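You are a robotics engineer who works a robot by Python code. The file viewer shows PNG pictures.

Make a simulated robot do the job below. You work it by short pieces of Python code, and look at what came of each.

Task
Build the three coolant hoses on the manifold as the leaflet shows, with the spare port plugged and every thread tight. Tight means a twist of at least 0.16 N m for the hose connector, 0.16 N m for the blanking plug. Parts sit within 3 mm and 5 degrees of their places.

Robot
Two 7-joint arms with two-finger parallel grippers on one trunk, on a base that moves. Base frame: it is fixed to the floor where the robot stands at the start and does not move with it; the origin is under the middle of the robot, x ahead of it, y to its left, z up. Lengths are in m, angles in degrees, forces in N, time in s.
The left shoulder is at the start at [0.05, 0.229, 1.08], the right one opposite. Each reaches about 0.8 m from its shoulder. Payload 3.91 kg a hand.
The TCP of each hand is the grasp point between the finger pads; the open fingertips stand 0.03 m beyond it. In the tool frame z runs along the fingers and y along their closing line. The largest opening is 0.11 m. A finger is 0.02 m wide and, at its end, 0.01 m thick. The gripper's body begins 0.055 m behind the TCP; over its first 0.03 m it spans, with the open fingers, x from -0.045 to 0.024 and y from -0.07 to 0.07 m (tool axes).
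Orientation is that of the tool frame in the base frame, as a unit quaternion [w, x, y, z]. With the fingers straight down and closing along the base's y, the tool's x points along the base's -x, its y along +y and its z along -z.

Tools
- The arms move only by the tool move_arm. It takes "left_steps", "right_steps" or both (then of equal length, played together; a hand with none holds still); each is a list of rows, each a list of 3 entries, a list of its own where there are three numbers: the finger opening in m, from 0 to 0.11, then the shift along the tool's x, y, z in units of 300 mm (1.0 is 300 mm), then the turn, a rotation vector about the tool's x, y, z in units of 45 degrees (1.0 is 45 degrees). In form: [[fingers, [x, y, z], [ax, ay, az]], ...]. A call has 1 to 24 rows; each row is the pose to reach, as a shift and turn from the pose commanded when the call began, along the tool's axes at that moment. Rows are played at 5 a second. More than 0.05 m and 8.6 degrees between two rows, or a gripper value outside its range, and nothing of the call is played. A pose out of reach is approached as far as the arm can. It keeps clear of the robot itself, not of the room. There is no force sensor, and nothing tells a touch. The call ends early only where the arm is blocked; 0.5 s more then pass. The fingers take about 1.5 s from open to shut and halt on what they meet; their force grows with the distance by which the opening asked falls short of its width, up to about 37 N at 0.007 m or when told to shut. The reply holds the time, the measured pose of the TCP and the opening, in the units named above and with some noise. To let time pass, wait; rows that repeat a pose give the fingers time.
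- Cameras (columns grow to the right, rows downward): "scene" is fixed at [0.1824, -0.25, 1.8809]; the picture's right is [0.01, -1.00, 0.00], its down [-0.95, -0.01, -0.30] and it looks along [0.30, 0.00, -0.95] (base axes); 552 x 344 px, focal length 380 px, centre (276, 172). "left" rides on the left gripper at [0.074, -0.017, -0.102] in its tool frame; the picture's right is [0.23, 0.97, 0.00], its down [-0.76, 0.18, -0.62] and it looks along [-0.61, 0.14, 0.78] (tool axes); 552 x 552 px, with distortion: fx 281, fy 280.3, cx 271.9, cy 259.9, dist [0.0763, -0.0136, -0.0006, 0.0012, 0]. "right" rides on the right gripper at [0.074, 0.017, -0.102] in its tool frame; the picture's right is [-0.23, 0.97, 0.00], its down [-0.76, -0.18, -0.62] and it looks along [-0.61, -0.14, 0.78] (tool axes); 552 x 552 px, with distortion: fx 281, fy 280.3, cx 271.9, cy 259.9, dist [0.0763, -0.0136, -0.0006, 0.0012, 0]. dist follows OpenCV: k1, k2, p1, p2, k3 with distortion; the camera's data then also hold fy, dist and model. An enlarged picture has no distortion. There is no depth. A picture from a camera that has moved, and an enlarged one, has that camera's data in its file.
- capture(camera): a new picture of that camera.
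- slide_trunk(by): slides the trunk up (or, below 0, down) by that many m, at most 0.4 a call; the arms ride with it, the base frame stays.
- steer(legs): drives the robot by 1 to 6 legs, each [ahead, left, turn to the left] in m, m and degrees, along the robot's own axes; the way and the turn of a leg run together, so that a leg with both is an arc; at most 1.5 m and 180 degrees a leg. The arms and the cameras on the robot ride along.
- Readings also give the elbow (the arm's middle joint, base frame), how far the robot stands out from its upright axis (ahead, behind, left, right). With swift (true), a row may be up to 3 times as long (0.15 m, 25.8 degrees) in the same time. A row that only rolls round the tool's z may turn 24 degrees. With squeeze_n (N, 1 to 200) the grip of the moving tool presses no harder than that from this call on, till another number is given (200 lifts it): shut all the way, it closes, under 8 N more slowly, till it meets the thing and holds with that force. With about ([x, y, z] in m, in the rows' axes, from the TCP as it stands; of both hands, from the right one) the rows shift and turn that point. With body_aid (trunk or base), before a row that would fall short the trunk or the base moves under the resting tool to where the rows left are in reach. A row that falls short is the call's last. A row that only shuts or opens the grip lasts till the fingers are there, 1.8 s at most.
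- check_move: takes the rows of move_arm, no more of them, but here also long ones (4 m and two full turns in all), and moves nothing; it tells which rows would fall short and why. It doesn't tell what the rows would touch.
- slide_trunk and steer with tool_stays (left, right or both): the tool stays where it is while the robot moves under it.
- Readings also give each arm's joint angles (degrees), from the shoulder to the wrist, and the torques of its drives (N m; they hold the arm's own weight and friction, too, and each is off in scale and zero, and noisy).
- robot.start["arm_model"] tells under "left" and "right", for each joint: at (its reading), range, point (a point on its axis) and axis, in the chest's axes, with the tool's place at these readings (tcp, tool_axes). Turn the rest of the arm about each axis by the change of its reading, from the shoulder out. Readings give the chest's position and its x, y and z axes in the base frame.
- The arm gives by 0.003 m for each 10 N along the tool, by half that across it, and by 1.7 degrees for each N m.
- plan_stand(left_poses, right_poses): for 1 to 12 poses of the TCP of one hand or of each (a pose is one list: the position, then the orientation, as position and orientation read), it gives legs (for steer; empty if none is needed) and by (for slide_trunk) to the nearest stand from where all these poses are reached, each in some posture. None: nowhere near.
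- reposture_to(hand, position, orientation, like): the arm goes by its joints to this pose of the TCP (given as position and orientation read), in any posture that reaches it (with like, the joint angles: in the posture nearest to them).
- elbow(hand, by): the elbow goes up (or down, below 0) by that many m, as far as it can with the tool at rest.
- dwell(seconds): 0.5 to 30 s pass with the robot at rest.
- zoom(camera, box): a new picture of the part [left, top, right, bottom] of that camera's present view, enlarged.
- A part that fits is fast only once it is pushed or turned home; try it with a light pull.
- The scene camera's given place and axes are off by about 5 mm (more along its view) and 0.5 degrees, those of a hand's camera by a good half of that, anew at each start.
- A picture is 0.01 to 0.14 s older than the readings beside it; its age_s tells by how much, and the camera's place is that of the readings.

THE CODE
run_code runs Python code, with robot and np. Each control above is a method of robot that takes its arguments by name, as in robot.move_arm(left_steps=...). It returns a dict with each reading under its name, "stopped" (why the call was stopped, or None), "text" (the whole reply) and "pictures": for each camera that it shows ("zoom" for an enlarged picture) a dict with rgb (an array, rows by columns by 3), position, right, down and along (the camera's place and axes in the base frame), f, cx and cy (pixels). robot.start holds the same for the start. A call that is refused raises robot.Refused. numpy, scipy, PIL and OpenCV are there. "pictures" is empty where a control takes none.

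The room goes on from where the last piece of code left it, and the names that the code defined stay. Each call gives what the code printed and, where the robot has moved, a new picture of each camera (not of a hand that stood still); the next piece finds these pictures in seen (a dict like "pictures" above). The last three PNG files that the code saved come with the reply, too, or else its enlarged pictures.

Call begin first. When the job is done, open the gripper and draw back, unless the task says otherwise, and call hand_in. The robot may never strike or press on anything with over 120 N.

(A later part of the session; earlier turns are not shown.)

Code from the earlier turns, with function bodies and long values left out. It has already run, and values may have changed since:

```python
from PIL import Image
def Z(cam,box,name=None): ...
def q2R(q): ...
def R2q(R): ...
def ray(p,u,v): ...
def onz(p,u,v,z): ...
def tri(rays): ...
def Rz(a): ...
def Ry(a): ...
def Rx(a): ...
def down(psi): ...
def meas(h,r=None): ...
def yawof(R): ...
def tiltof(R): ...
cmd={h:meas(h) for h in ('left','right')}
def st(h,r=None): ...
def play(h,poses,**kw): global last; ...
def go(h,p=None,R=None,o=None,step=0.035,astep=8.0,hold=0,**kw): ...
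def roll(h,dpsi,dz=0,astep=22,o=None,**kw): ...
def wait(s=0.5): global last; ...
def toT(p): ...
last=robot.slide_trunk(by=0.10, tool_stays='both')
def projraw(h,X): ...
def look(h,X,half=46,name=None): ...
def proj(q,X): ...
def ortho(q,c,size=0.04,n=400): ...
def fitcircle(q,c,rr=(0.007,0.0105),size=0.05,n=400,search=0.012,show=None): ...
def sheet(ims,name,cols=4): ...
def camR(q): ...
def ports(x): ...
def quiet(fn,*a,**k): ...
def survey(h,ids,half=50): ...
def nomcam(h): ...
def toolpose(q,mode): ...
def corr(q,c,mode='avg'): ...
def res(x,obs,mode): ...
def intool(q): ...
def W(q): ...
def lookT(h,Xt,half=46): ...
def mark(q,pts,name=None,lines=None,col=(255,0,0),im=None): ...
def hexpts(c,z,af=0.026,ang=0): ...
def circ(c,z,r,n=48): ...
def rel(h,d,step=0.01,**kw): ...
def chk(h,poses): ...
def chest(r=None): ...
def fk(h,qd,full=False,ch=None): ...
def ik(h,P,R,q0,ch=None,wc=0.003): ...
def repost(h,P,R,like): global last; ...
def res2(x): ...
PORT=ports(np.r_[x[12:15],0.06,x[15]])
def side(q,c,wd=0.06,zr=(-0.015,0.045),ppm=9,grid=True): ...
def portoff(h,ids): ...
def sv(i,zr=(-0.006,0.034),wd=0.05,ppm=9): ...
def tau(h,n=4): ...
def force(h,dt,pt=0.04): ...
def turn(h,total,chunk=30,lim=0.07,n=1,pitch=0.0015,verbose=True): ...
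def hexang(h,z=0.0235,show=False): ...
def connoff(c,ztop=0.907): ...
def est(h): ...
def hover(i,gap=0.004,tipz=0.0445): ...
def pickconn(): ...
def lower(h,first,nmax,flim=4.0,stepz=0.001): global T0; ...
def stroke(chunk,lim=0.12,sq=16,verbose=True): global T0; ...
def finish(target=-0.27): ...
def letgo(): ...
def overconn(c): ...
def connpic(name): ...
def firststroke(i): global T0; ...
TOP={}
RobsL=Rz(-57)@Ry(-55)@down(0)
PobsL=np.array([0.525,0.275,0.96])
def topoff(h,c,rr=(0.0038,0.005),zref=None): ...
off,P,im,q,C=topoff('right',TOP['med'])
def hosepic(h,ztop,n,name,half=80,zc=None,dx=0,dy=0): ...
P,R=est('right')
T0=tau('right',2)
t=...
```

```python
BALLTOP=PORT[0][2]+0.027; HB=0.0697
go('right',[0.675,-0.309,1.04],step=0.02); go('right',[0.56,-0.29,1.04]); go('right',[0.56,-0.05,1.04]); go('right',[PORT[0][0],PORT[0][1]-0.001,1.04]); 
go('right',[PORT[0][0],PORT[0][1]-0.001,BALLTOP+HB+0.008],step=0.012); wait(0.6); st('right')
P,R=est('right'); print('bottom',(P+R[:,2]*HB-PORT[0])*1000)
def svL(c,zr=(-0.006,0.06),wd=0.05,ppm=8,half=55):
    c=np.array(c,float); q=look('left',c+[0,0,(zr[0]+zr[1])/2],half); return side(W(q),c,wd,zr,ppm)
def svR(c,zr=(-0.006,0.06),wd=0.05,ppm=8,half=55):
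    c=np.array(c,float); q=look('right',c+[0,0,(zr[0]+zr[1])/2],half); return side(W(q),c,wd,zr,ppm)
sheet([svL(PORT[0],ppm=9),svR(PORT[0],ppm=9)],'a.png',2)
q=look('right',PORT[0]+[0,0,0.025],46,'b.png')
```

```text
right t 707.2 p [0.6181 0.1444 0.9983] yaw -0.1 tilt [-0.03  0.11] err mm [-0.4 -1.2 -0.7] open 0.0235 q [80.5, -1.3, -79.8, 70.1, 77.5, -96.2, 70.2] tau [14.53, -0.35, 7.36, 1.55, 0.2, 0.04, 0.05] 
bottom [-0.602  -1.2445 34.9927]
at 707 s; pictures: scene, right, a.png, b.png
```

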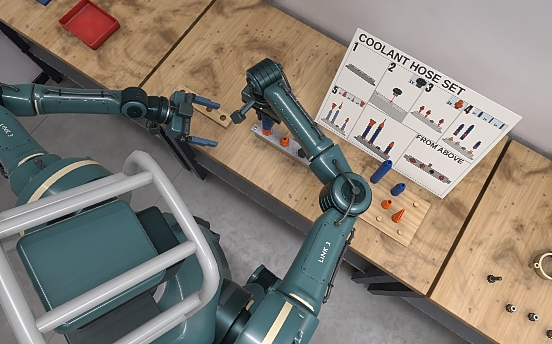

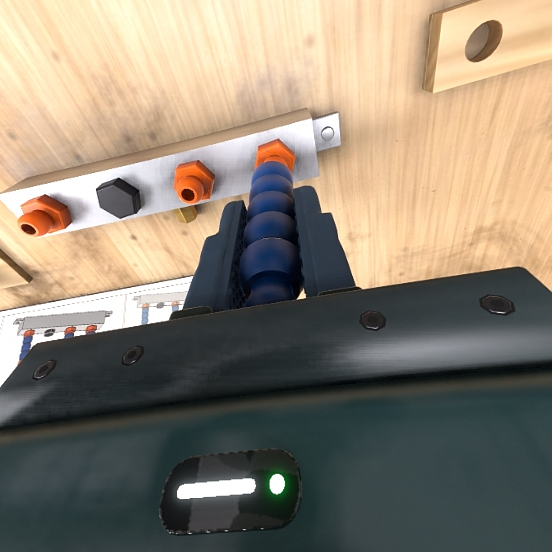

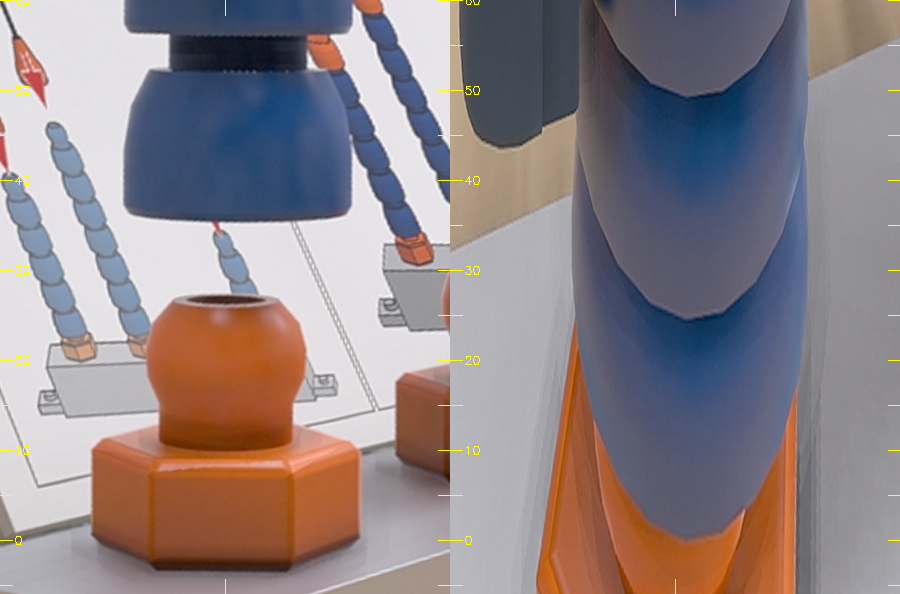

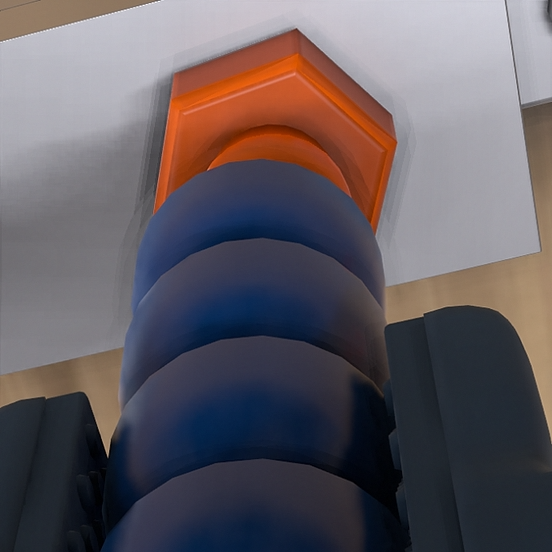

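```python
rel('right',[0.0001,0.002,-0.007],step=0.003); wait(0.6); st('right')
sheet([svL(PORT[0],ppm=9),svR(PORT[0],zr=(-0.026,0.04),ppm=9)],'a.png',2)
```

```text
right t 708.8 p [0.6178 0.1474 0.9926] yaw -0.1 tilt [-0.03  0.11] err mm [-0.8 -0.2  0.6] open 0.0235 q [79.9, -1.8, -80.2, 69.3, 77.0, -95.6, 70.0] tau [14.55, -0.08, 7.34, 1.43, 0.23, 0.06, 0.04]
at 709 s; pictures: scene, right, a.png
```

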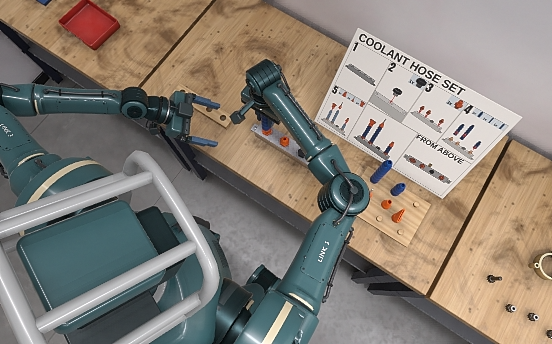

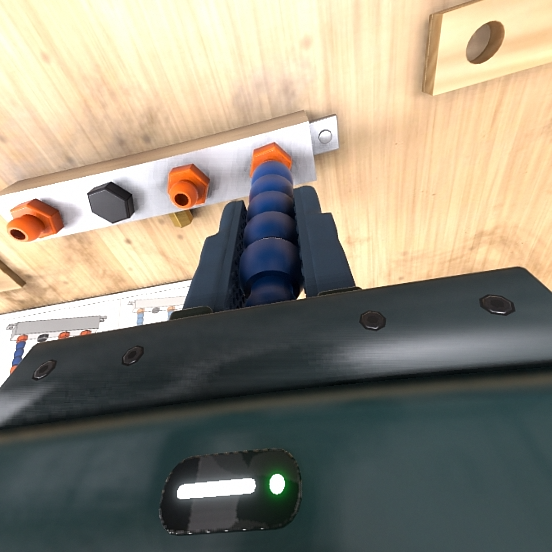

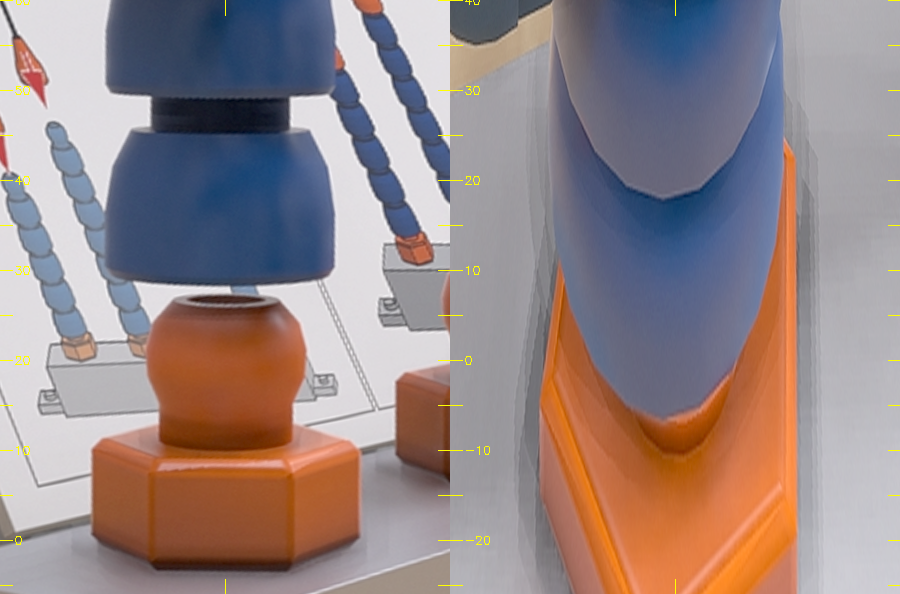

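```python
rel('right',[0,-0.0008,0]); wait(0.5); ims=[svL(PORT[0],zr=(-0.002,0.05),ppm=6)]
T0=tau('right',3)
for k in range(7):
    rel('right',[0,0,-0.002]); t=tau('right',2); F=force('right',t-T0,0.07); print('cmdz %.4f'%cmd['right'][0][2],meas('right')[0],F.round(1),last['right_opening'])
    ims.append(svL(PORT[0],zr=(-0.002,0.05),ppm=6))
    if F[2]>10: break
sheet(ims,'a.png',4)
```

```text
cmdz 0.9900 [0.6196 0.1461 0.9899] [ 0.  -0.   0.2] 0.0235
cmdz 0.9880 [0.6187 0.1458 0.9887] [-0.  -0.  -0.2] 0.0235
cmdz 0.9860 [0.6182 0.1474 0.9856] [-0.1  0.1  0.1] 0.0235
cmdz 0.9840 [0.6184 0.1458 0.9844] [-0.1 -0.2  0.3] 0.0235
cmdz 0.9820 [0.6189 0.1462 0.9834] [-0.1 -0.6 -0.3] 0.0235
cmdz 0.9800 [0.6171 0.1474 0.9792] [ 1.  -1.9  0.5] 0.0235
cmdz 0.9780 [0.6185 0.1472 0.9777] [ 0.4 -0.8  0.5] 0.0235
at 722 s; pictures: scene, right, a.png
```

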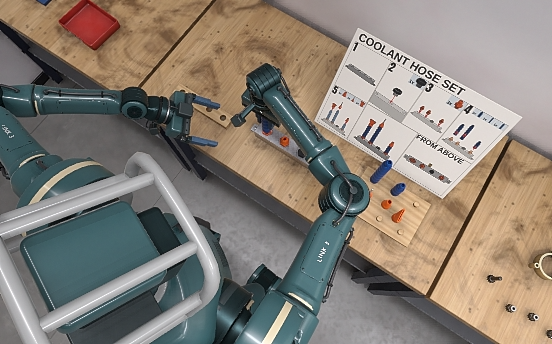

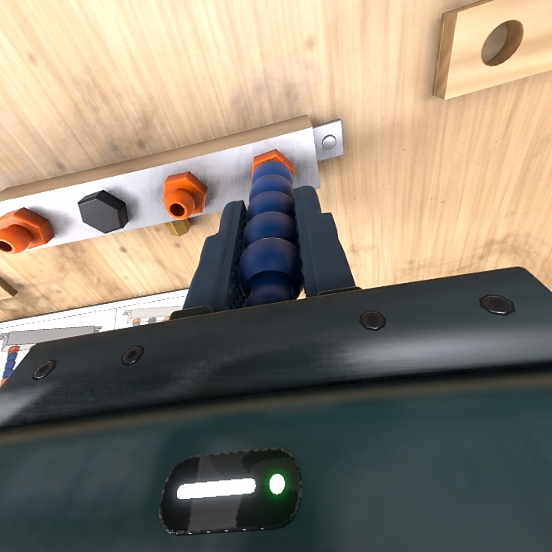

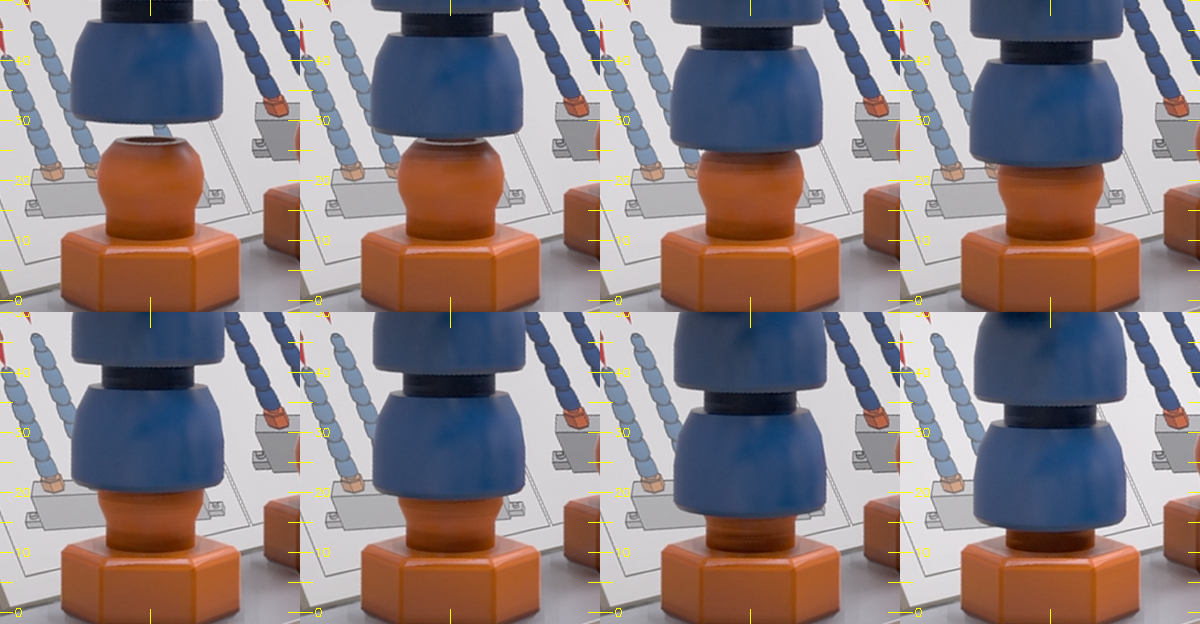

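```python
ims=[]
for k in range(8):
    rel('right',[0,0,-0.001]); t=tau('right',2); F=force('right',t-T0,0.07); print('cmdz %.4f'%cmd['right'][0][2],meas('right')[0],F.round(1),last['right_opening'])
    ims.append(svL(PORT[0],zr=(0.004,0.04),ppm=7,wd=0.04))
    if F[2]>16: break
sheet(ims,'a.png',4)
```

```text
cmdz 0.9770 [0.619  0.1468 0.9757] [-1.  -1.4  0.5] 0.0235
cmdz 0.9760 [0.6188 0.1467 0.9756] [-0.1 -0.7  2.9] 0.0235
cmdz 0.9750 [0.6187 0.1464 0.9762] [-0.4 -1.   6.2] 0.0235
cmdz 0.9740 [0.6187 0.1464 0.9762] [-0.3 -1.   6. ] 0.0235
cmdz 0.9730 [0.6187 0.1466 0.9762] [-0.9 -2.7  8.9] 0.0235
cmdz 0.9720 [0.6184 0.1467 0.9772] [-0.3 -1.4 12.3] 0.0235
cmdz 0.9710 [0.6184 0.1467 0.9771] [-0.3 -1.4 12.4] 0.0235
cmdz 0.9700 [0.6183 0.1466 0.9771] [-0.4 -1.6 16.1] 0.0235
at 733 s; pictures: scene, a.png
```

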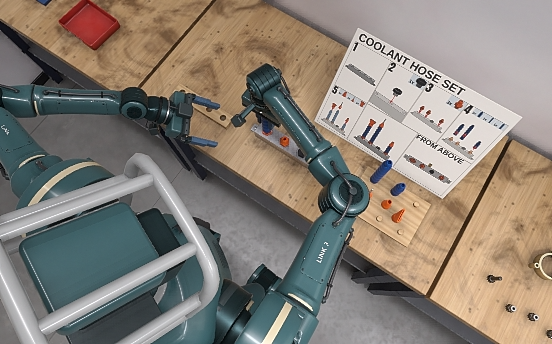

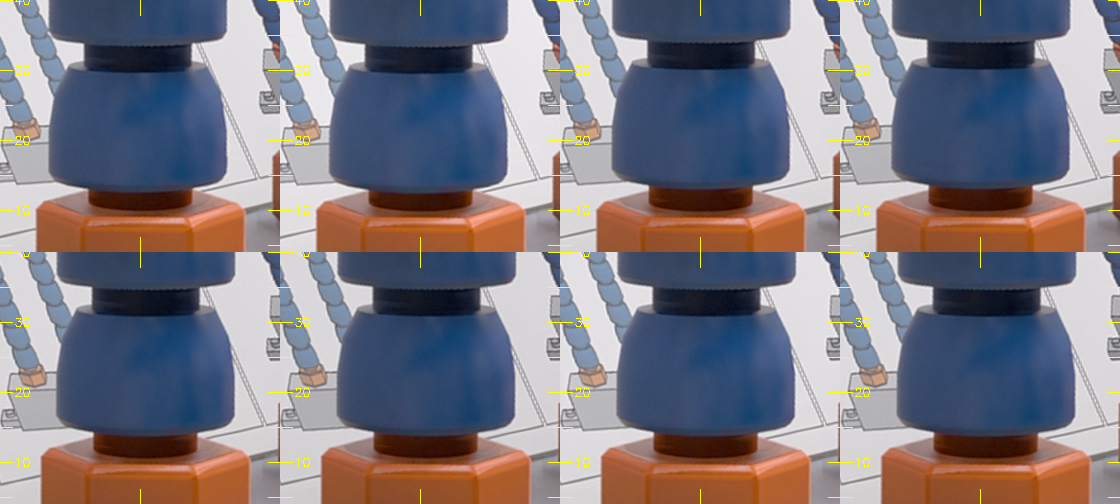

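```python
ims=[]
for z in (0.974,0.977,0.9785,0.980):
    p=cmd['right'][0].copy(); p[2]=z; go('right',p,step=0.002); t=tau('right',2); F=force('right',t-T0,0.07); print('cmdz %.4f'%cmd['right'][0][2],meas('right')[0],F.round(1),last['right_opening'])
    ims.append(svL(PORT[0],zr=(0.004,0.04),ppm=7,wd=0.04))
    if F[2]<-5: break
sheet(ims,'a.png',4)
```

```text
cmdz 0.9740 [0.6186 0.1467 0.9772] [-1.4 -1.3  6.8] 0.0235
cmdz 0.9770 [0.6184 0.1466 0.9772] [ 0.2 -0.   0.5] 0.0235
cmdz 0.9785 [0.6186 0.1465 0.9772] [-0.2  0.1 -2.3] 0.0235
cmdz 0.9800 [0.6186 0.1465 0.9772] [-0.6  0.1 -5.2] 0.0235
at 739 s; pictures: scene, a.png
```

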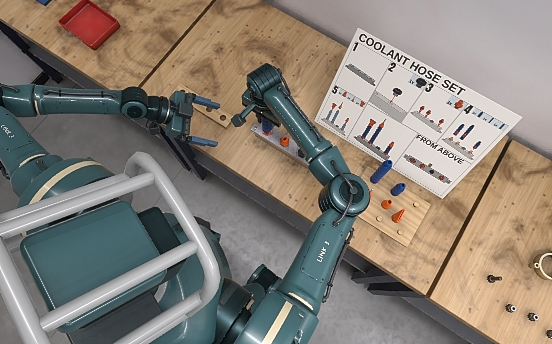

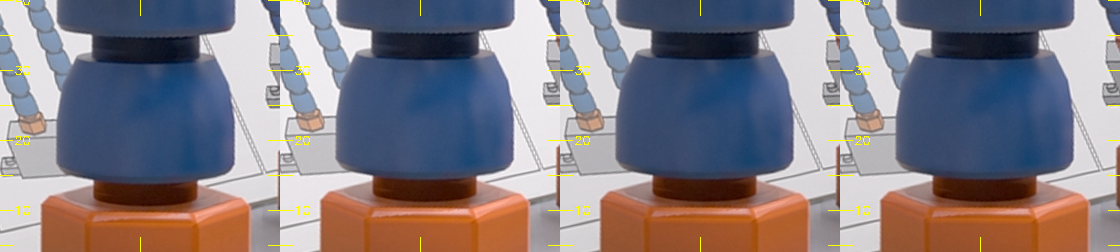

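```python
p=cmd['right'][0].copy(); p[2]=0.9772; go('right',p,step=0.002); go('right',o=0.04,hold=1); wait(0.5)
rel('right',[0,0,0.04],step=0.01); rel('right',[0,0,0.07],step=0.02); wait(0.5)
Image.fromarray(svL(PORT[0],zr=(-0.004,0.14),ppm=5,wd=0.06,half=100)).save('b.png')
go('right',[0.62,-0.05,1.10]); go('right',[TOP['long'][0]+0.001,TOP['long'][1],1.10],o=0.045); go('right',[TOP['long'][0]+0.001,TOP['long'][1],1.062],step=0.015); wait(0.6); st('right')
off,P,im,q,C=topoff('right',TOP['long']); Image.fromarray(im).save('a.png')
```

```text
right t 749.1 p [ 0.6759 -0.1802  1.0604] yaw 0.0 tilt [-0.22 -0.07] err mm [ 0.3 -1.4 -1.6] open 0.0448 q [81.0, 40.9, -66.9, 82.2, 80.7, -106.0, 39.0] tau [14.27, 1.33, 7.42, 1.13, 0.19, 0.04, 0.03] 
top [ 0.6742 -0.1785  1.0208] r 4.44 s 0.95 tool [ 0.6753 -0.1795  1.0616] off mm [-1.03  0.95]
at 749 s; pictures: scene, right, b.png, a.png
```

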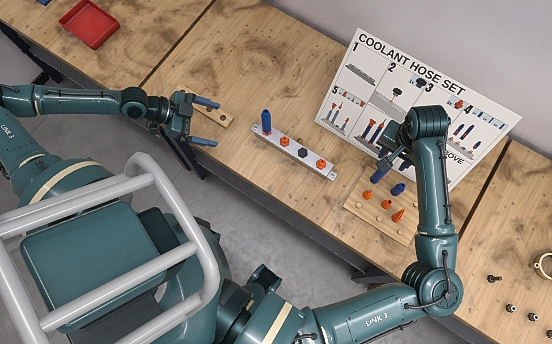

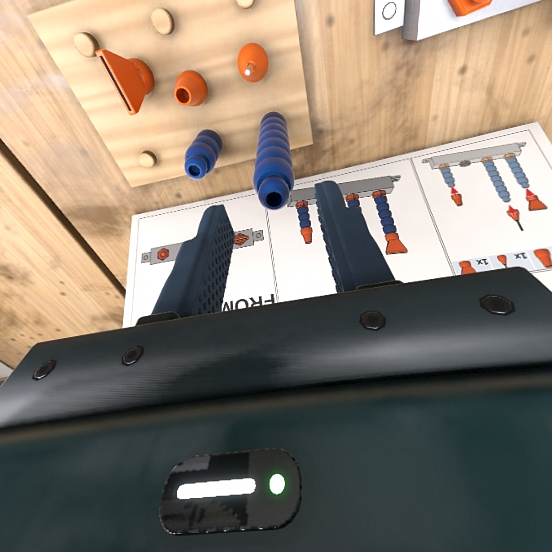

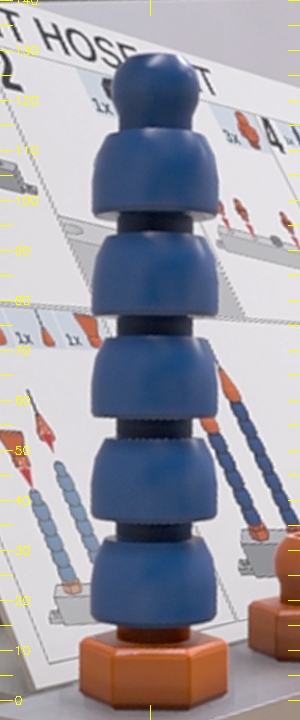

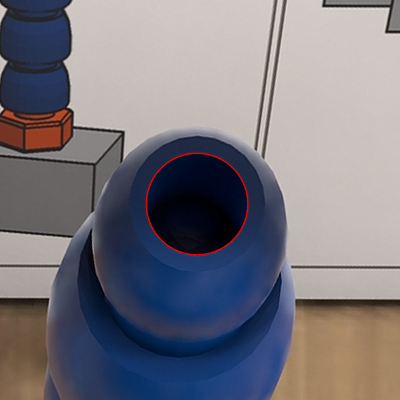

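```python
rel('right',[off[0]*0.7,off[1],-0.02],step=0.01); wait(0.5)
off,P,im,q,C=topoff('right',TOP['long'])
rel('right',[off[0]*0.7,off[1]-0.0005,0.977-P[2]],step=0.012); wait(0.6); st('right')
P,R=est('right'); print(P); qt=hosepic('right',-0.0441,7,'a.png',half=85,zc=0.03)
```

```text
top [ 0.6737 -0.1782  1.0208] r 4.43 s 0.95 tool [ 0.6737 -0.1777  1.0426] off mm [ 0.1  -0.57]
right t 752.7 p [ 0.6736 -0.1794  0.9746] yaw 0.0 tilt [-0.22 -0.07] err mm [-1.3 -0.5 -1.8] open 0.0448 q [74.9, 42.4, -73.6, 82.9, 78.3, -94.8, 38.8] tau [14.14, 2.09, 7.63, 1.26, 0.19, 0.02, 0.05] 
[ 0.6739 -0.1789  0.9759]
at 753 s; pictures: scene, right, a.png
```

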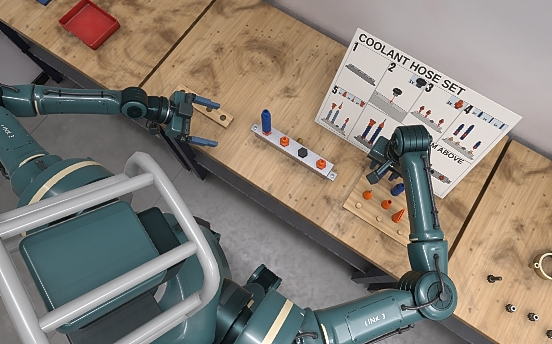

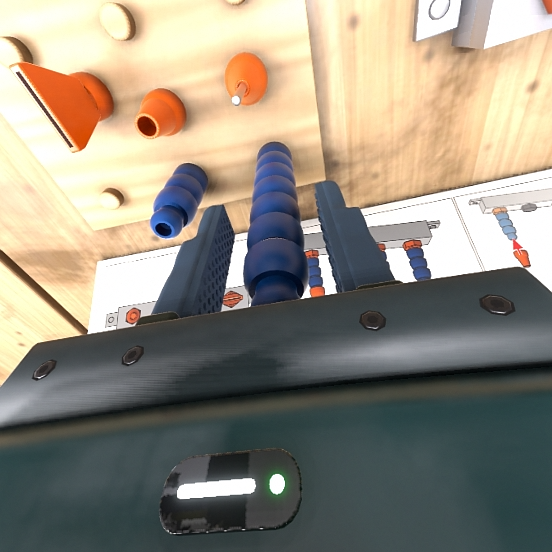

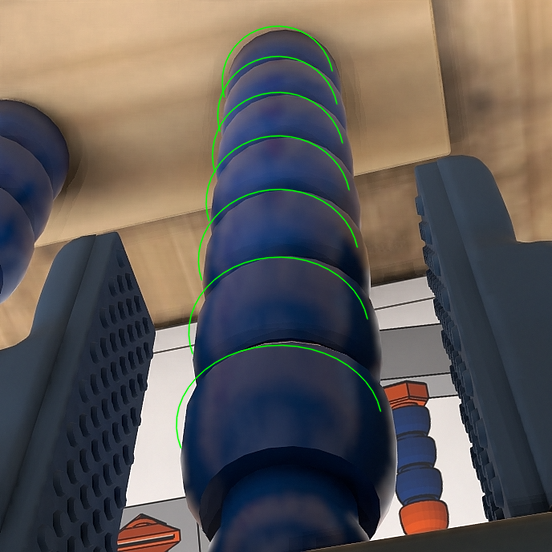

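```python
rel('right',[0.0002,0.0012,0]); wait(0.5); T0=tau('right',2)
go('right',o=0.0,hold=1,squeeze_n=200); t=tau('right',2); st('right'); print(force('right',t-T0))
rel('right',[0,0,0.012],step=0.003); t=tau('right',1); print(meas('right')[0],force('right',t-T0).round(1))
rel('right',[0,0,0.02],step=0.005); wait(0.5); hosepic('right',-0.0441,7,'b.png',half=85,zc=0.03)
HB=0.1105
go('right',[0.675,-0.178,1.075],step=0.02); go('right',[0.63,-0.05,1.075]); go('right',[PORT[1][0],PORT[1][1],1.075],step=0.025)
go('right',[PORT[1][0],PORT[1][1],BALLTOP+HB+0.005],step=0.01); wait(0.6); st('right')
P,R=est('right'); print('bottom',(P+R[:,2]*HB-PORT[1])*1000)
sheet([svL(PORT[1],ppm=9),svR(PORT[1],zr=(-0.036,0.03),ppm=9)],'a.png',2)
```

```text
right t 756.7 p [ 0.6744 -0.1788  0.9765] yaw 0.0 tilt [-0.22 -0.07] err mm [-0.7 -1.1  0.1] open 0.024 q [75.0, 42.2, -73.6, 82.7, 78.3, -94.7, 38.8] tau [13.93, 1.98, 7.6, 1.28, 0.16, 0.03, 0.03] 
[-0.0403  0.1719 -0.0581]
[ 0.6765 -0.1783  0.9882] [-0.  -0.  -0.5]
right t 765.9 p [0.6183 0.0871 1.0366] yaw 0.0 tilt [-0.25  0.04] err mm [-0.2  0.5 -0.2] open 0.024 q [84.3, 8.7, -77.4, 80.0, 82.5, -100.6, 70.3] tau [15.03, -0.27, 7.85, 0.93, 0.2, 0.05, 0.04] 
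bottom [-0.2488  0.5534 32.1466]
at 766 s; pictures: scene, right, b.png, a.png
```

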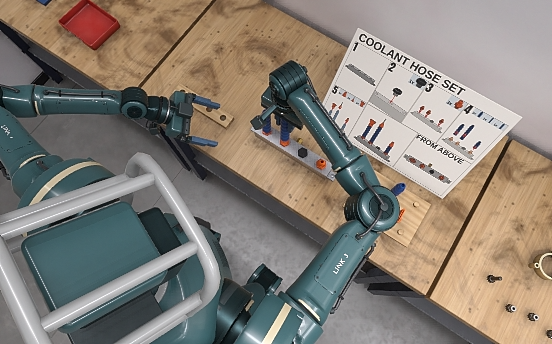

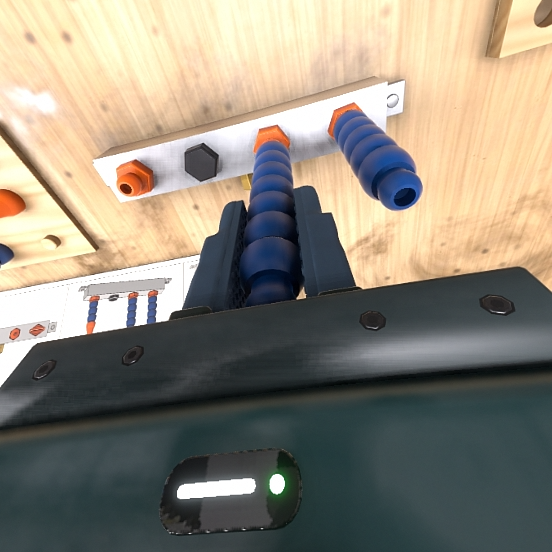

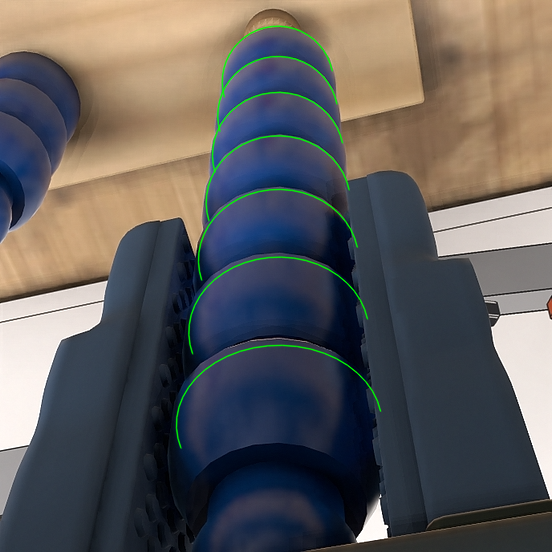

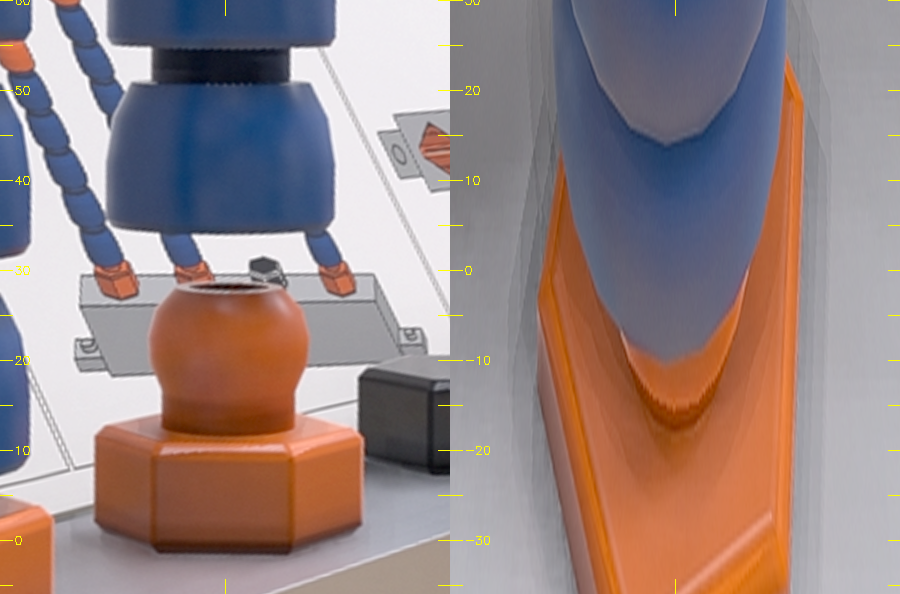

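```python
rel('right',[-0.00025,-0.0011,-0.004],step=0.002); wait(0.6); st('right')
sheet([svL(PORT[1],ppm=9),svR(PORT[1],zr=(-0.036,0.03),ppm=9)],'a.png',2)
```

```text
right t 767.4 p [0.6191 0.0849 1.0337] yaw 0.0 tilt [-0.25  0.04] err mm [ 0.8 -0.6  0.9] open 0.024 q [83.9, 9.1, -77.5, 80.4, 82.2, -100.3, 70.3] tau [14.14, 0.39, 7.7, 0.95, 0.15, 0.14, 0.06]
at 767 s; pictures: scene, right, a.png
```

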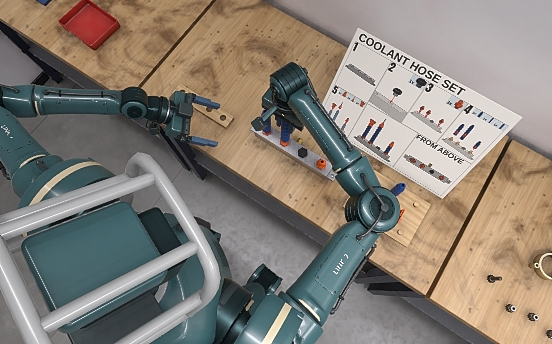

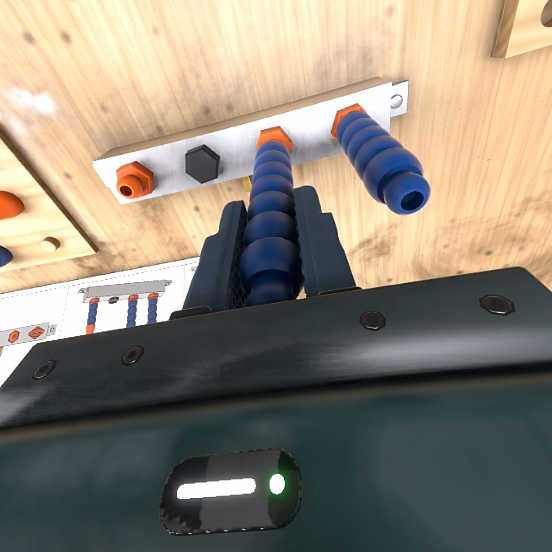

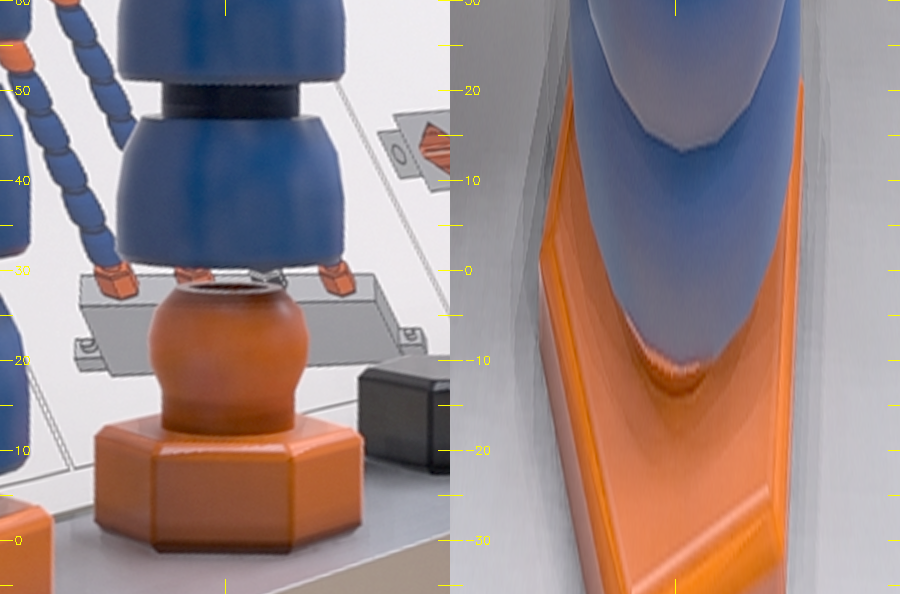

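```python
def press(h,pt,free,view,fmax=17,nmax=16):
    global T0
    T0=tau(h,3); ims=[]
    z0=cmd[h][0][2]
    while z0-cmd[h][0][2]<free-1e-6:
        rel(h,[0,0,-0.002]); F=force(h,tau(h,1)-T0,pt); print('cmdz %.4f'%cmd[h][0][2],meas(h)[0],F.round(1))
        if F[2]>6 or np.hypot(*F[:2])>8: print('early contact'); ims.append(view()); return False,ims
    ims.append(view())
    for k in range(nmax):
        rel(h,[0,0,-0.0012]); F=force(h,tau(h,2)-T0,pt); print('cmdz %.4f'%cmd[h][0][2],meas(h)[0],F.round(1),last[h+'_opening'])
        if F[2]>fmax: break
        if np.hypot(*F[:2])>10: print('side force'); ims.append(view()); return False,ims
    ims.append(view()); return F[2]>fmax,ims
def pulltest(h,pt,view,lim=-5):
    ims=[]; zs=[]; Fs=[]
    for k in range(12):
        rel(h,[0,0,0.0015]); F=force(h,tau(h,2)-T0,pt); print('  up cmdz %.4f'%cmd[h][0][2],meas(h)[0],F.round(1)); zs.append(cmd[h][0][2]); Fs.append(F[2])
        if F[2]<lim: break
        if len(Fs)>=4 and max(abs(f) for f in Fs[-4:])<1.5: break
    ims.append(view()); held=Fs[-1]<lim
    if held:
        zn=np.interp(0,Fs[::-1],zs[::-1]); p=cmd[h][0].copy(); p[2]=zn; go(h,p,step=0.002); wait(0.5)
    return held,ims
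view=lambda: svL(PORT[1],zr=(0.002,0.045),ppm=8,wd=0.045)
ok,ims=press('right',HB,0.012,view); print(ok)
if ok: held,i2=pulltest('right',HB,view); ims+=i2; print('held',held)
sheet(ims,'a.png',3)
```

```text
cmdz 1.0308 [0.6198 0.0853 1.0318] [ 0.   0.1 -0.1]
cmdz 1.0288 [0.6188 0.0856 1.0276] [-0.2  0.2 -2.6]
cmdz 1.0268 [0.6189 0.0855 1.0273] [-0.   0.1 -0.3]
cmdz 1.0248 [0.6184 0.0854 1.0257] [ 0.   0.1 -0.5]
cmdz 1.0228 [0.6191 0.0859 1.0232] [-0.1  0.1 -0.2]
cmdz 1.0208 [0.6193 0.0851 1.0205] [-0.6  1.2  0.3]
cmdz 1.0196 [0.6193 0.0862 1.0205] [-0.3  0.7 -0.1] 0.024
cmdz 1.0184 [0.6195 0.0861 1.0182] [-0.3  0.3 -0.1] 0.024
cmdz 1.0172 [0.6179 0.0866 1.018 ] [-0.4  0.7  3. ] 0.024
cmdz 1.0160 [0.6177 0.0865 1.018 ] [0.4 2.  4.8] 0.024
cmdz 1.0148 [0.6178 0.0866 1.018 ] [-0.7  1.1  6.7] 0.024
cmdz 1.0136 [0.6177 0.0861 1.0177] [-0.3  0.1  8.7] 0.024
cmdz 1.0124 [0.6177 0.0861 1.0177] [-0.3 -0.1 10.6] 0.024
cmdz 1.0112 [0.6176 0.0862 1.0177] [-0.4 -0.3 12.3] 0.024
cmdz 1.0100 [0.6178 0.0861 1.0177] [-0.9  0.4 14.2] 0.024
cmdz 1.0088 [0.6176 0.0862 1.0177] [-0.6 -0.6 18. ] 0.024
True
  up cmdz 1.0103 [0.6177 0.086  1.0177] [-1.   0.2 16.2]
  up cmdz 1.0118 [0.6177 0.0862 1.0177] [-0.4 -0.2 12.1]
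  up cmdz 1.0133 [0.6179 0.086  1.0177] [-0.8  0.6 10.4]
  up cmdz 1.0148 [0.6179 0.086  1.0178] [-0.8  1.1  6.7]
  up cmdz 1.0163 [0.6178 0.0859 1.0178] [0.4 2.  4.8]
  up cmdz 1.0178 [0.6178 0.0859 1.0178] [0.7 2.4 1. ]
  up cmdz 1.0193 [0.6178 0.0859 1.0178] [ 0.7  2.6 -0.9]
  up cmdz 1.0208 [0.618  0.0859 1.0178] [-0.2  2.1 -4.4]
  up cmdz 1.0223 [0.6181 0.086  1.0178] [-0.4  2.2 -6.3]
held True
at 802 s; pictures: scene, right, a.png
```

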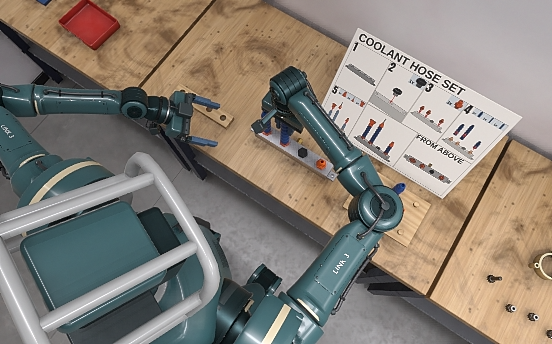

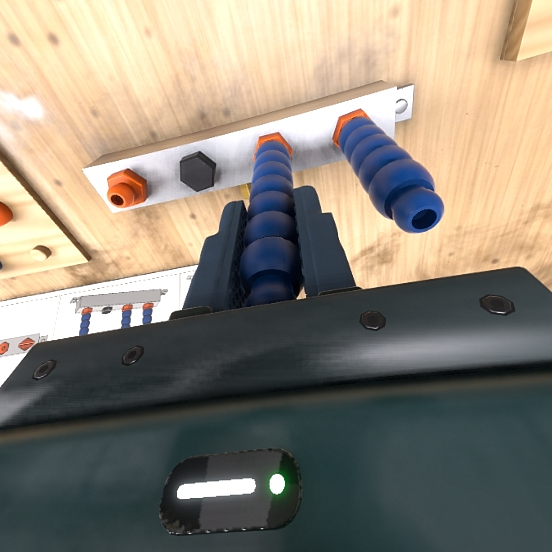

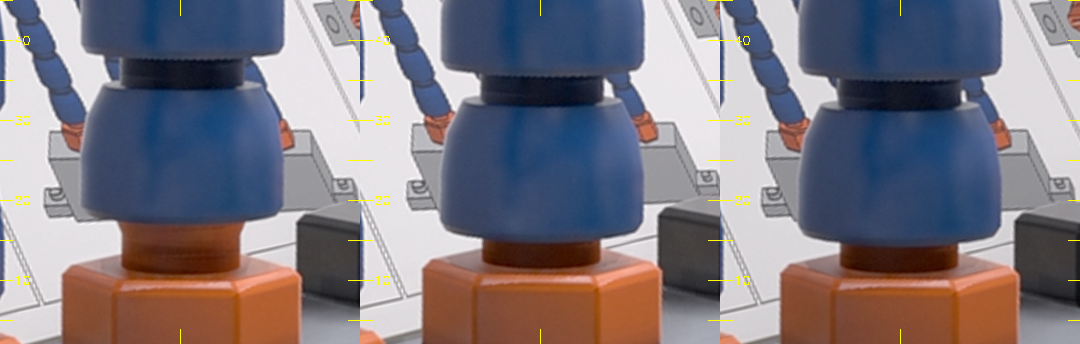

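```python
go('right',o=0.038,hold=1); wait(0.5)
rel('right',[0,0,0.04],step=0.01); rel('right',[0,0,0.065],step=0.02)
go('right',[0.63,-0.08,1.13]); go('right',[TOP['short'][0]-0.001,TOP['short'][1],1.04],o=0.045); go('right',[TOP['short'][0]-0.001,TOP['short'][1],0.982],step=0.015); wait(0.6); st('right')
off,P,im,q,C=topoff('right',TOP['short'])
rel('right',[off[0]*0.7,off[1],-0.02],step=0.01); wait(0.5)
off,P,im,q,C=topoff('right',TOP['short'])
rel('right',[off[0]*0.7,off[1],0.9155-P[2]],step=0.012); wait(0.6); st('right')
P,R=est('right'); print(P); qt=hosepic('right',-0.0238,3,'a.png',half=70,zc=0.005)
```

```text
right t 811.0 p [ 0.6742 -0.2439  0.9841] yaw 0.0 tilt [ 0.07 -0.22] err mm [-0.9 -0.2  2.1] open 0.045 q [83.9, 50.1, -85.7, 81.1, 86.0, -89.1, 31.3] tau [13.42, 1.63, 7.79, 0.56, 0.19, 0.05, 0.06] 
top [ 0.6759 -0.2431  0.9395] r 4.49 s 0.96 tool [ 0.6746 -0.2435  0.9838] off mm [1.21 0.61]
top [ 0.6744 -0.2429  0.9395] r 4.47 s 0.96 tool [ 0.676  -0.2429  0.9631] off mm [-1.6   0.08]
right t 814.2 p [ 0.6752 -0.2429  0.9133] yaw 0.0 tilt [ 0.07 -0.22] err mm [ 0.5  0.  -1.1] open 0.045 q [77.8, 48.3, -88.7, 78.1, 83.4, -80.7, 30.6] tau [13.71, 2.37, 7.66, 0.71, 0.19, 0.04, 0.05] 
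[ 0.6754 -0.2422  0.9138]
at 814 s; pictures: scene, right, a.png
```

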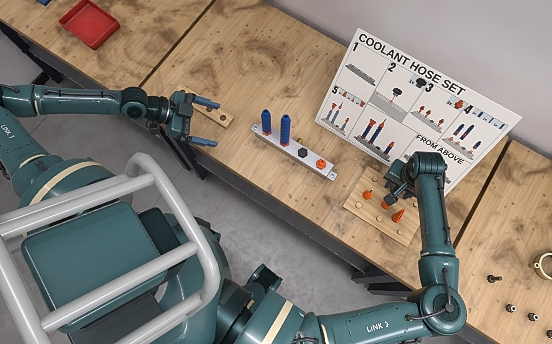

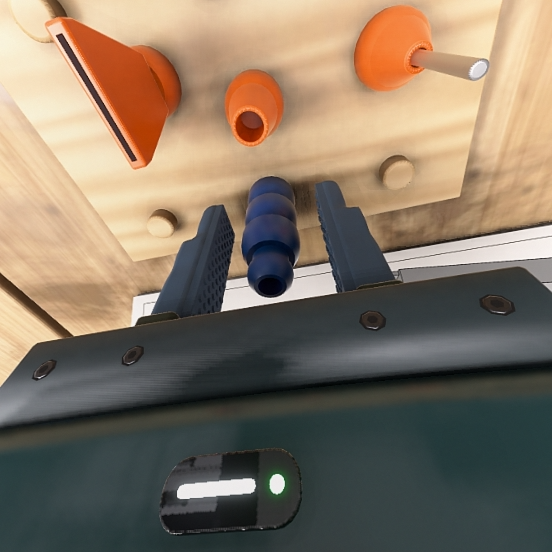

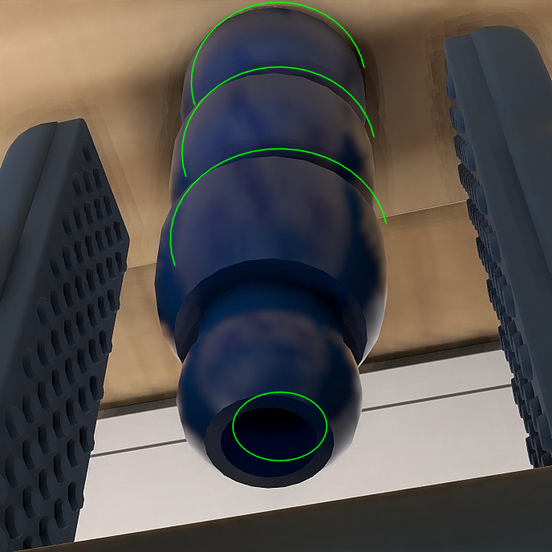

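```python
rel('right',[0,-0.0007,0]); wait(0.5); T0=tau('right',2)
go('right',o=0.0,hold=1,squeeze_n=200); t=tau('right',2); st('right'); print(force('right',t-T0))
rel('right',[0,0,0.012],step=0.003); t=tau('right',1); print(meas('right')[0],force('right',t-T0).round(1))
rel('right',[0,0,0.02],step=0.005); wait(0.5); hosepic('right',-0.0255,3,'b.png',half=70,zc=0.005)
HB=0.048
go('right',[0.675,-0.243,1.015],step=0.02); go('right',[0.66,-0.10,1.015]); go('right',[PORT[3][0],PORT[3][1],1.015],step=0.02)
go('right',[PORT[3][0],PORT[3][1],BALLTOP+HB+0.005],step=0.01); wait(0.6); st('right')
P,R=est('right'); print('bottom',(P+R[:,2]*HB-PORT[3])*1000)
sheet([svL(PORT[3],ppm=9,half=46),svR(PORT[3],zr=(-0.016,0.05),ppm=9)],'a.png',2)
```

```text
right t 818.2 p [ 0.6754 -0.2437  0.914 ] yaw 0.0 tilt [ 0.07 -0.22] err mm [ 0.6 -0.  -0.4] open 0.0235 q [77.8, 48.3, -88.7, 77.9, 83.4, -80.7, 30.4] tau [13.36, 1.99, 7.57, 0.61, 0.2, 0.04, 0.04] 
[ 0.0456 -0.0448  0.0498]
[ 0.6755 -0.2436  0.9255] [-0.   0.  -0.1]
right t 827.2 p [ 0.6177 -0.0341  0.9737] yaw 0.1 tilt [0. 0.] err mm [-0.9 -0.7 -0.6] open 0.0235 q [85.7, 30.2, -89.8, 94.1, 86.4, -88.3, 64.2] tau [14.08, 0.4, 8.03, 0.49, 0.22, 0.03, 0.05] 
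bottom [-0.8646  0.2588 31.9628]
at 827 s; pictures: scene, right, b.png, a.png
```

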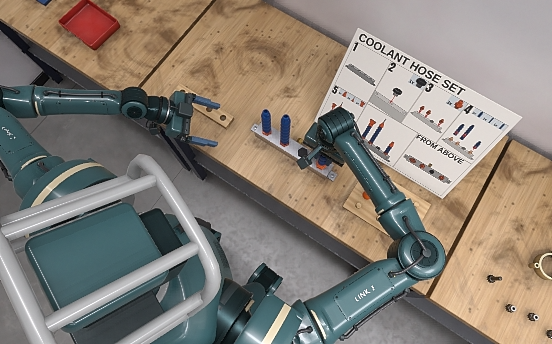

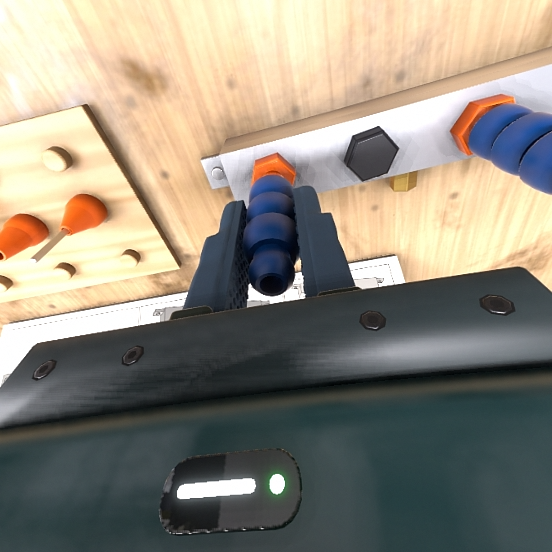

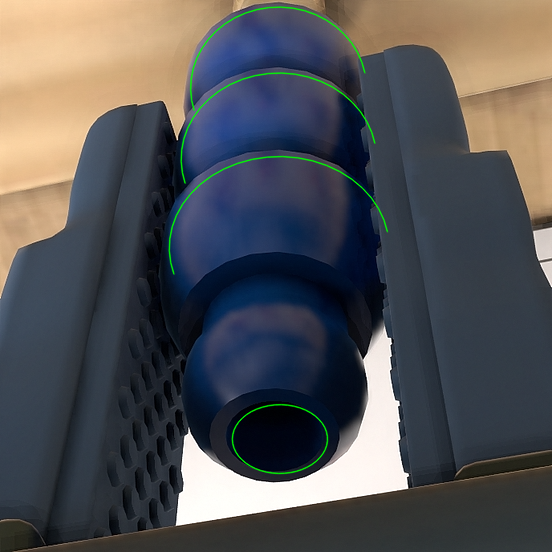

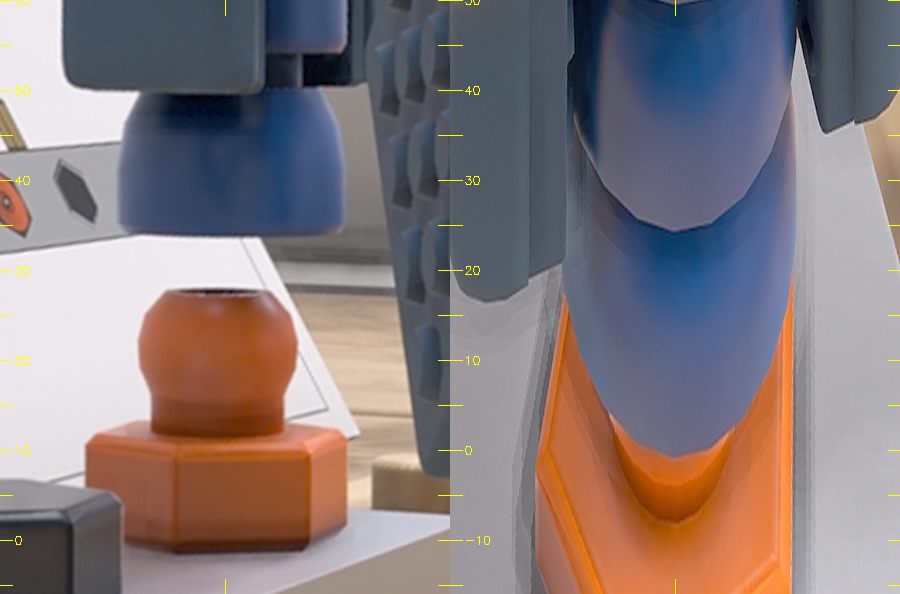

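```python
rel('right',[0.0013,0.0004,-0.004],step=0.002); wait(0.6); st('right')
sheet([svL(PORT[3],ppm=9,half=46),svR(PORT[3],zr=(-0.016,0.05),ppm=9)],'a.png',2)
```

```text
right t 828.5 p [ 0.6197 -0.0334  0.9712] yaw 0.1 tilt [0. 0.] err mm [-0.3 -0.4  0.9] open 0.0235 q [85.4, 30.0, -89.9, 93.7, 86.0, -88.0, 64.1] tau [13.8, 1.19, 7.98, 0.55, 0.23, 0.02, 0.05]
at 829 s; pictures: scene, right, a.png
```

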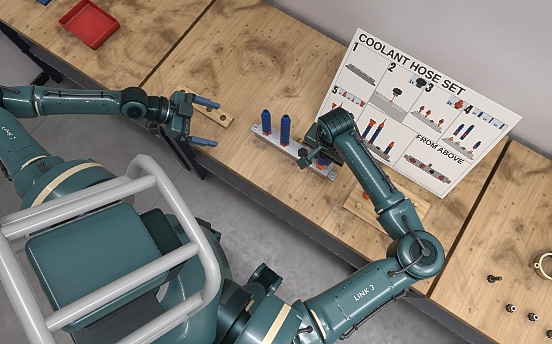

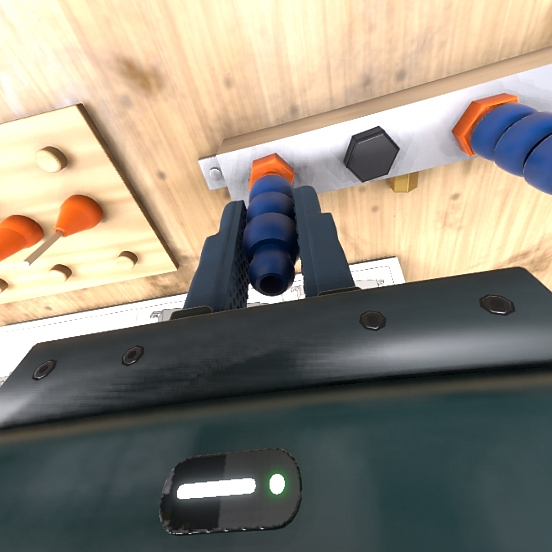

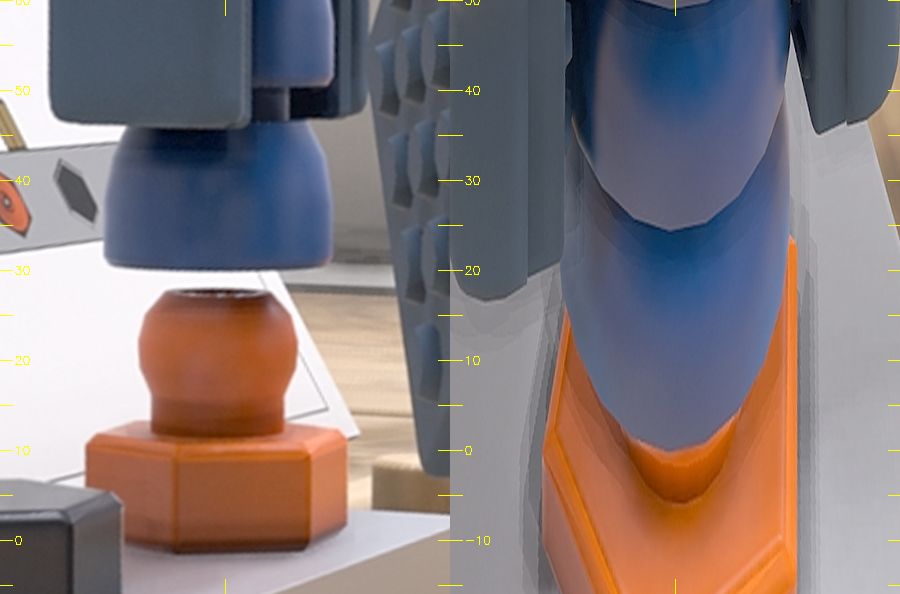

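```python
rel('right',[0.0001,-0.0004,0])
view=lambda: svL(PORT[3],zr=(0.002,0.045),ppm=8,wd=0.045,half=46)
ok,ims=press('right',HB,0.012,view); print(ok)
if ok: held,i2=pulltest('right',HB,view); ims+=i2; print('held',held)
sheet(ims,'a.png',3)
```

```text
cmdz 0.9683 [ 0.6205 -0.0329  0.9679] [0.1 0.  0. ]
cmdz 0.9663 [ 0.6209 -0.0327  0.9663] [-0.1  0.1  0.2]
cmdz 0.9643 [ 0.6195 -0.0339  0.9644] [-0.   0.1 -0.2]
cmdz 0.9623 [ 0.6209 -0.0329  0.9629] [-1.  -0.5  1.1]
cmdz 0.9603 [ 0.6193 -0.0339  0.9609] [-1.  -0.4 -0. ]
cmdz 0.9583 [ 0.6206 -0.0335  0.9573] [-0.5 -0.2  0.4]
cmdz 0.9571 [ 0.6192 -0.0326  0.9575] [-0.4 -0.2  0.1] 0.0235
cmdz 0.9559 [ 0.6197 -0.0335  0.9555] [-0.   0.   0.2] 0.0235
cmdz 0.9547 [ 0.6197 -0.0335  0.9553] [ 0.1 -0.1  2.7] 0.0235
cmdz 0.9535 [ 0.6193 -0.0335  0.9559] [-0.5 -0.9  7.4] 0.0235
cmdz 0.9523 [ 0.6193 -0.0335  0.9559] [-0.5 -0.9  8.7] 0.0235
cmdz 0.9511 [ 0.6193 -0.0335  0.9558] [-0.8 -1.1 10.4] 0.0235
cmdz 0.9499 [ 0.6193 -0.0335  0.9558] [-1.  -1.4 12.3] 0.0235
cmdz 0.9487 [ 0.6193 -0.0335  0.9558] [-1.3 -1.6 14.2] 0.0235
cmdz 0.9475 [ 0.6193 -0.0335  0.9558] [-1.4 -1.8 15.9] 0.0235
cmdz 0.9463 [ 0.6193 -0.0336  0.9558] [-2.6 -1.  17.8] 0.0235
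True
  up cmdz 0.9478 [ 0.6194 -0.0335  0.9558] [-3.1 -2.8 16.2]
  up cmdz 0.9493 [ 0.6194 -0.0336  0.9558] [-3.8 -1.5 14.1]
  up cmdz 0.9508 [ 0.6194 -0.0336  0.9558] [-3.4 -1.  10.4]
  up cmdz 0.9523 [ 0.6193 -0.0335  0.9558] [-0.7 -0.8  8.4]
  up cmdz 0.9538 [ 0.6194 -0.0335  0.9559] [-1.7 -1.4  5. ]
  up cmdz 0.9553 [ 0.6194 -0.0335  0.9559] [-1.4 -1.2  3.2]
  up cmdz 0.9568 [ 0.6194 -0.0335  0.9559] [-1.7 -0.9 -1.6]
  up cmdz 0.9583 [ 0.6194 -0.0336  0.9559] [-1.7 -0.7 -3.7]
  up cmdz 0.9598 [ 0.6194 -0.0336  0.9559] [-1.7 -0.6 -5.9]
held True
at 864 s; pictures: scene, right, a.png
```

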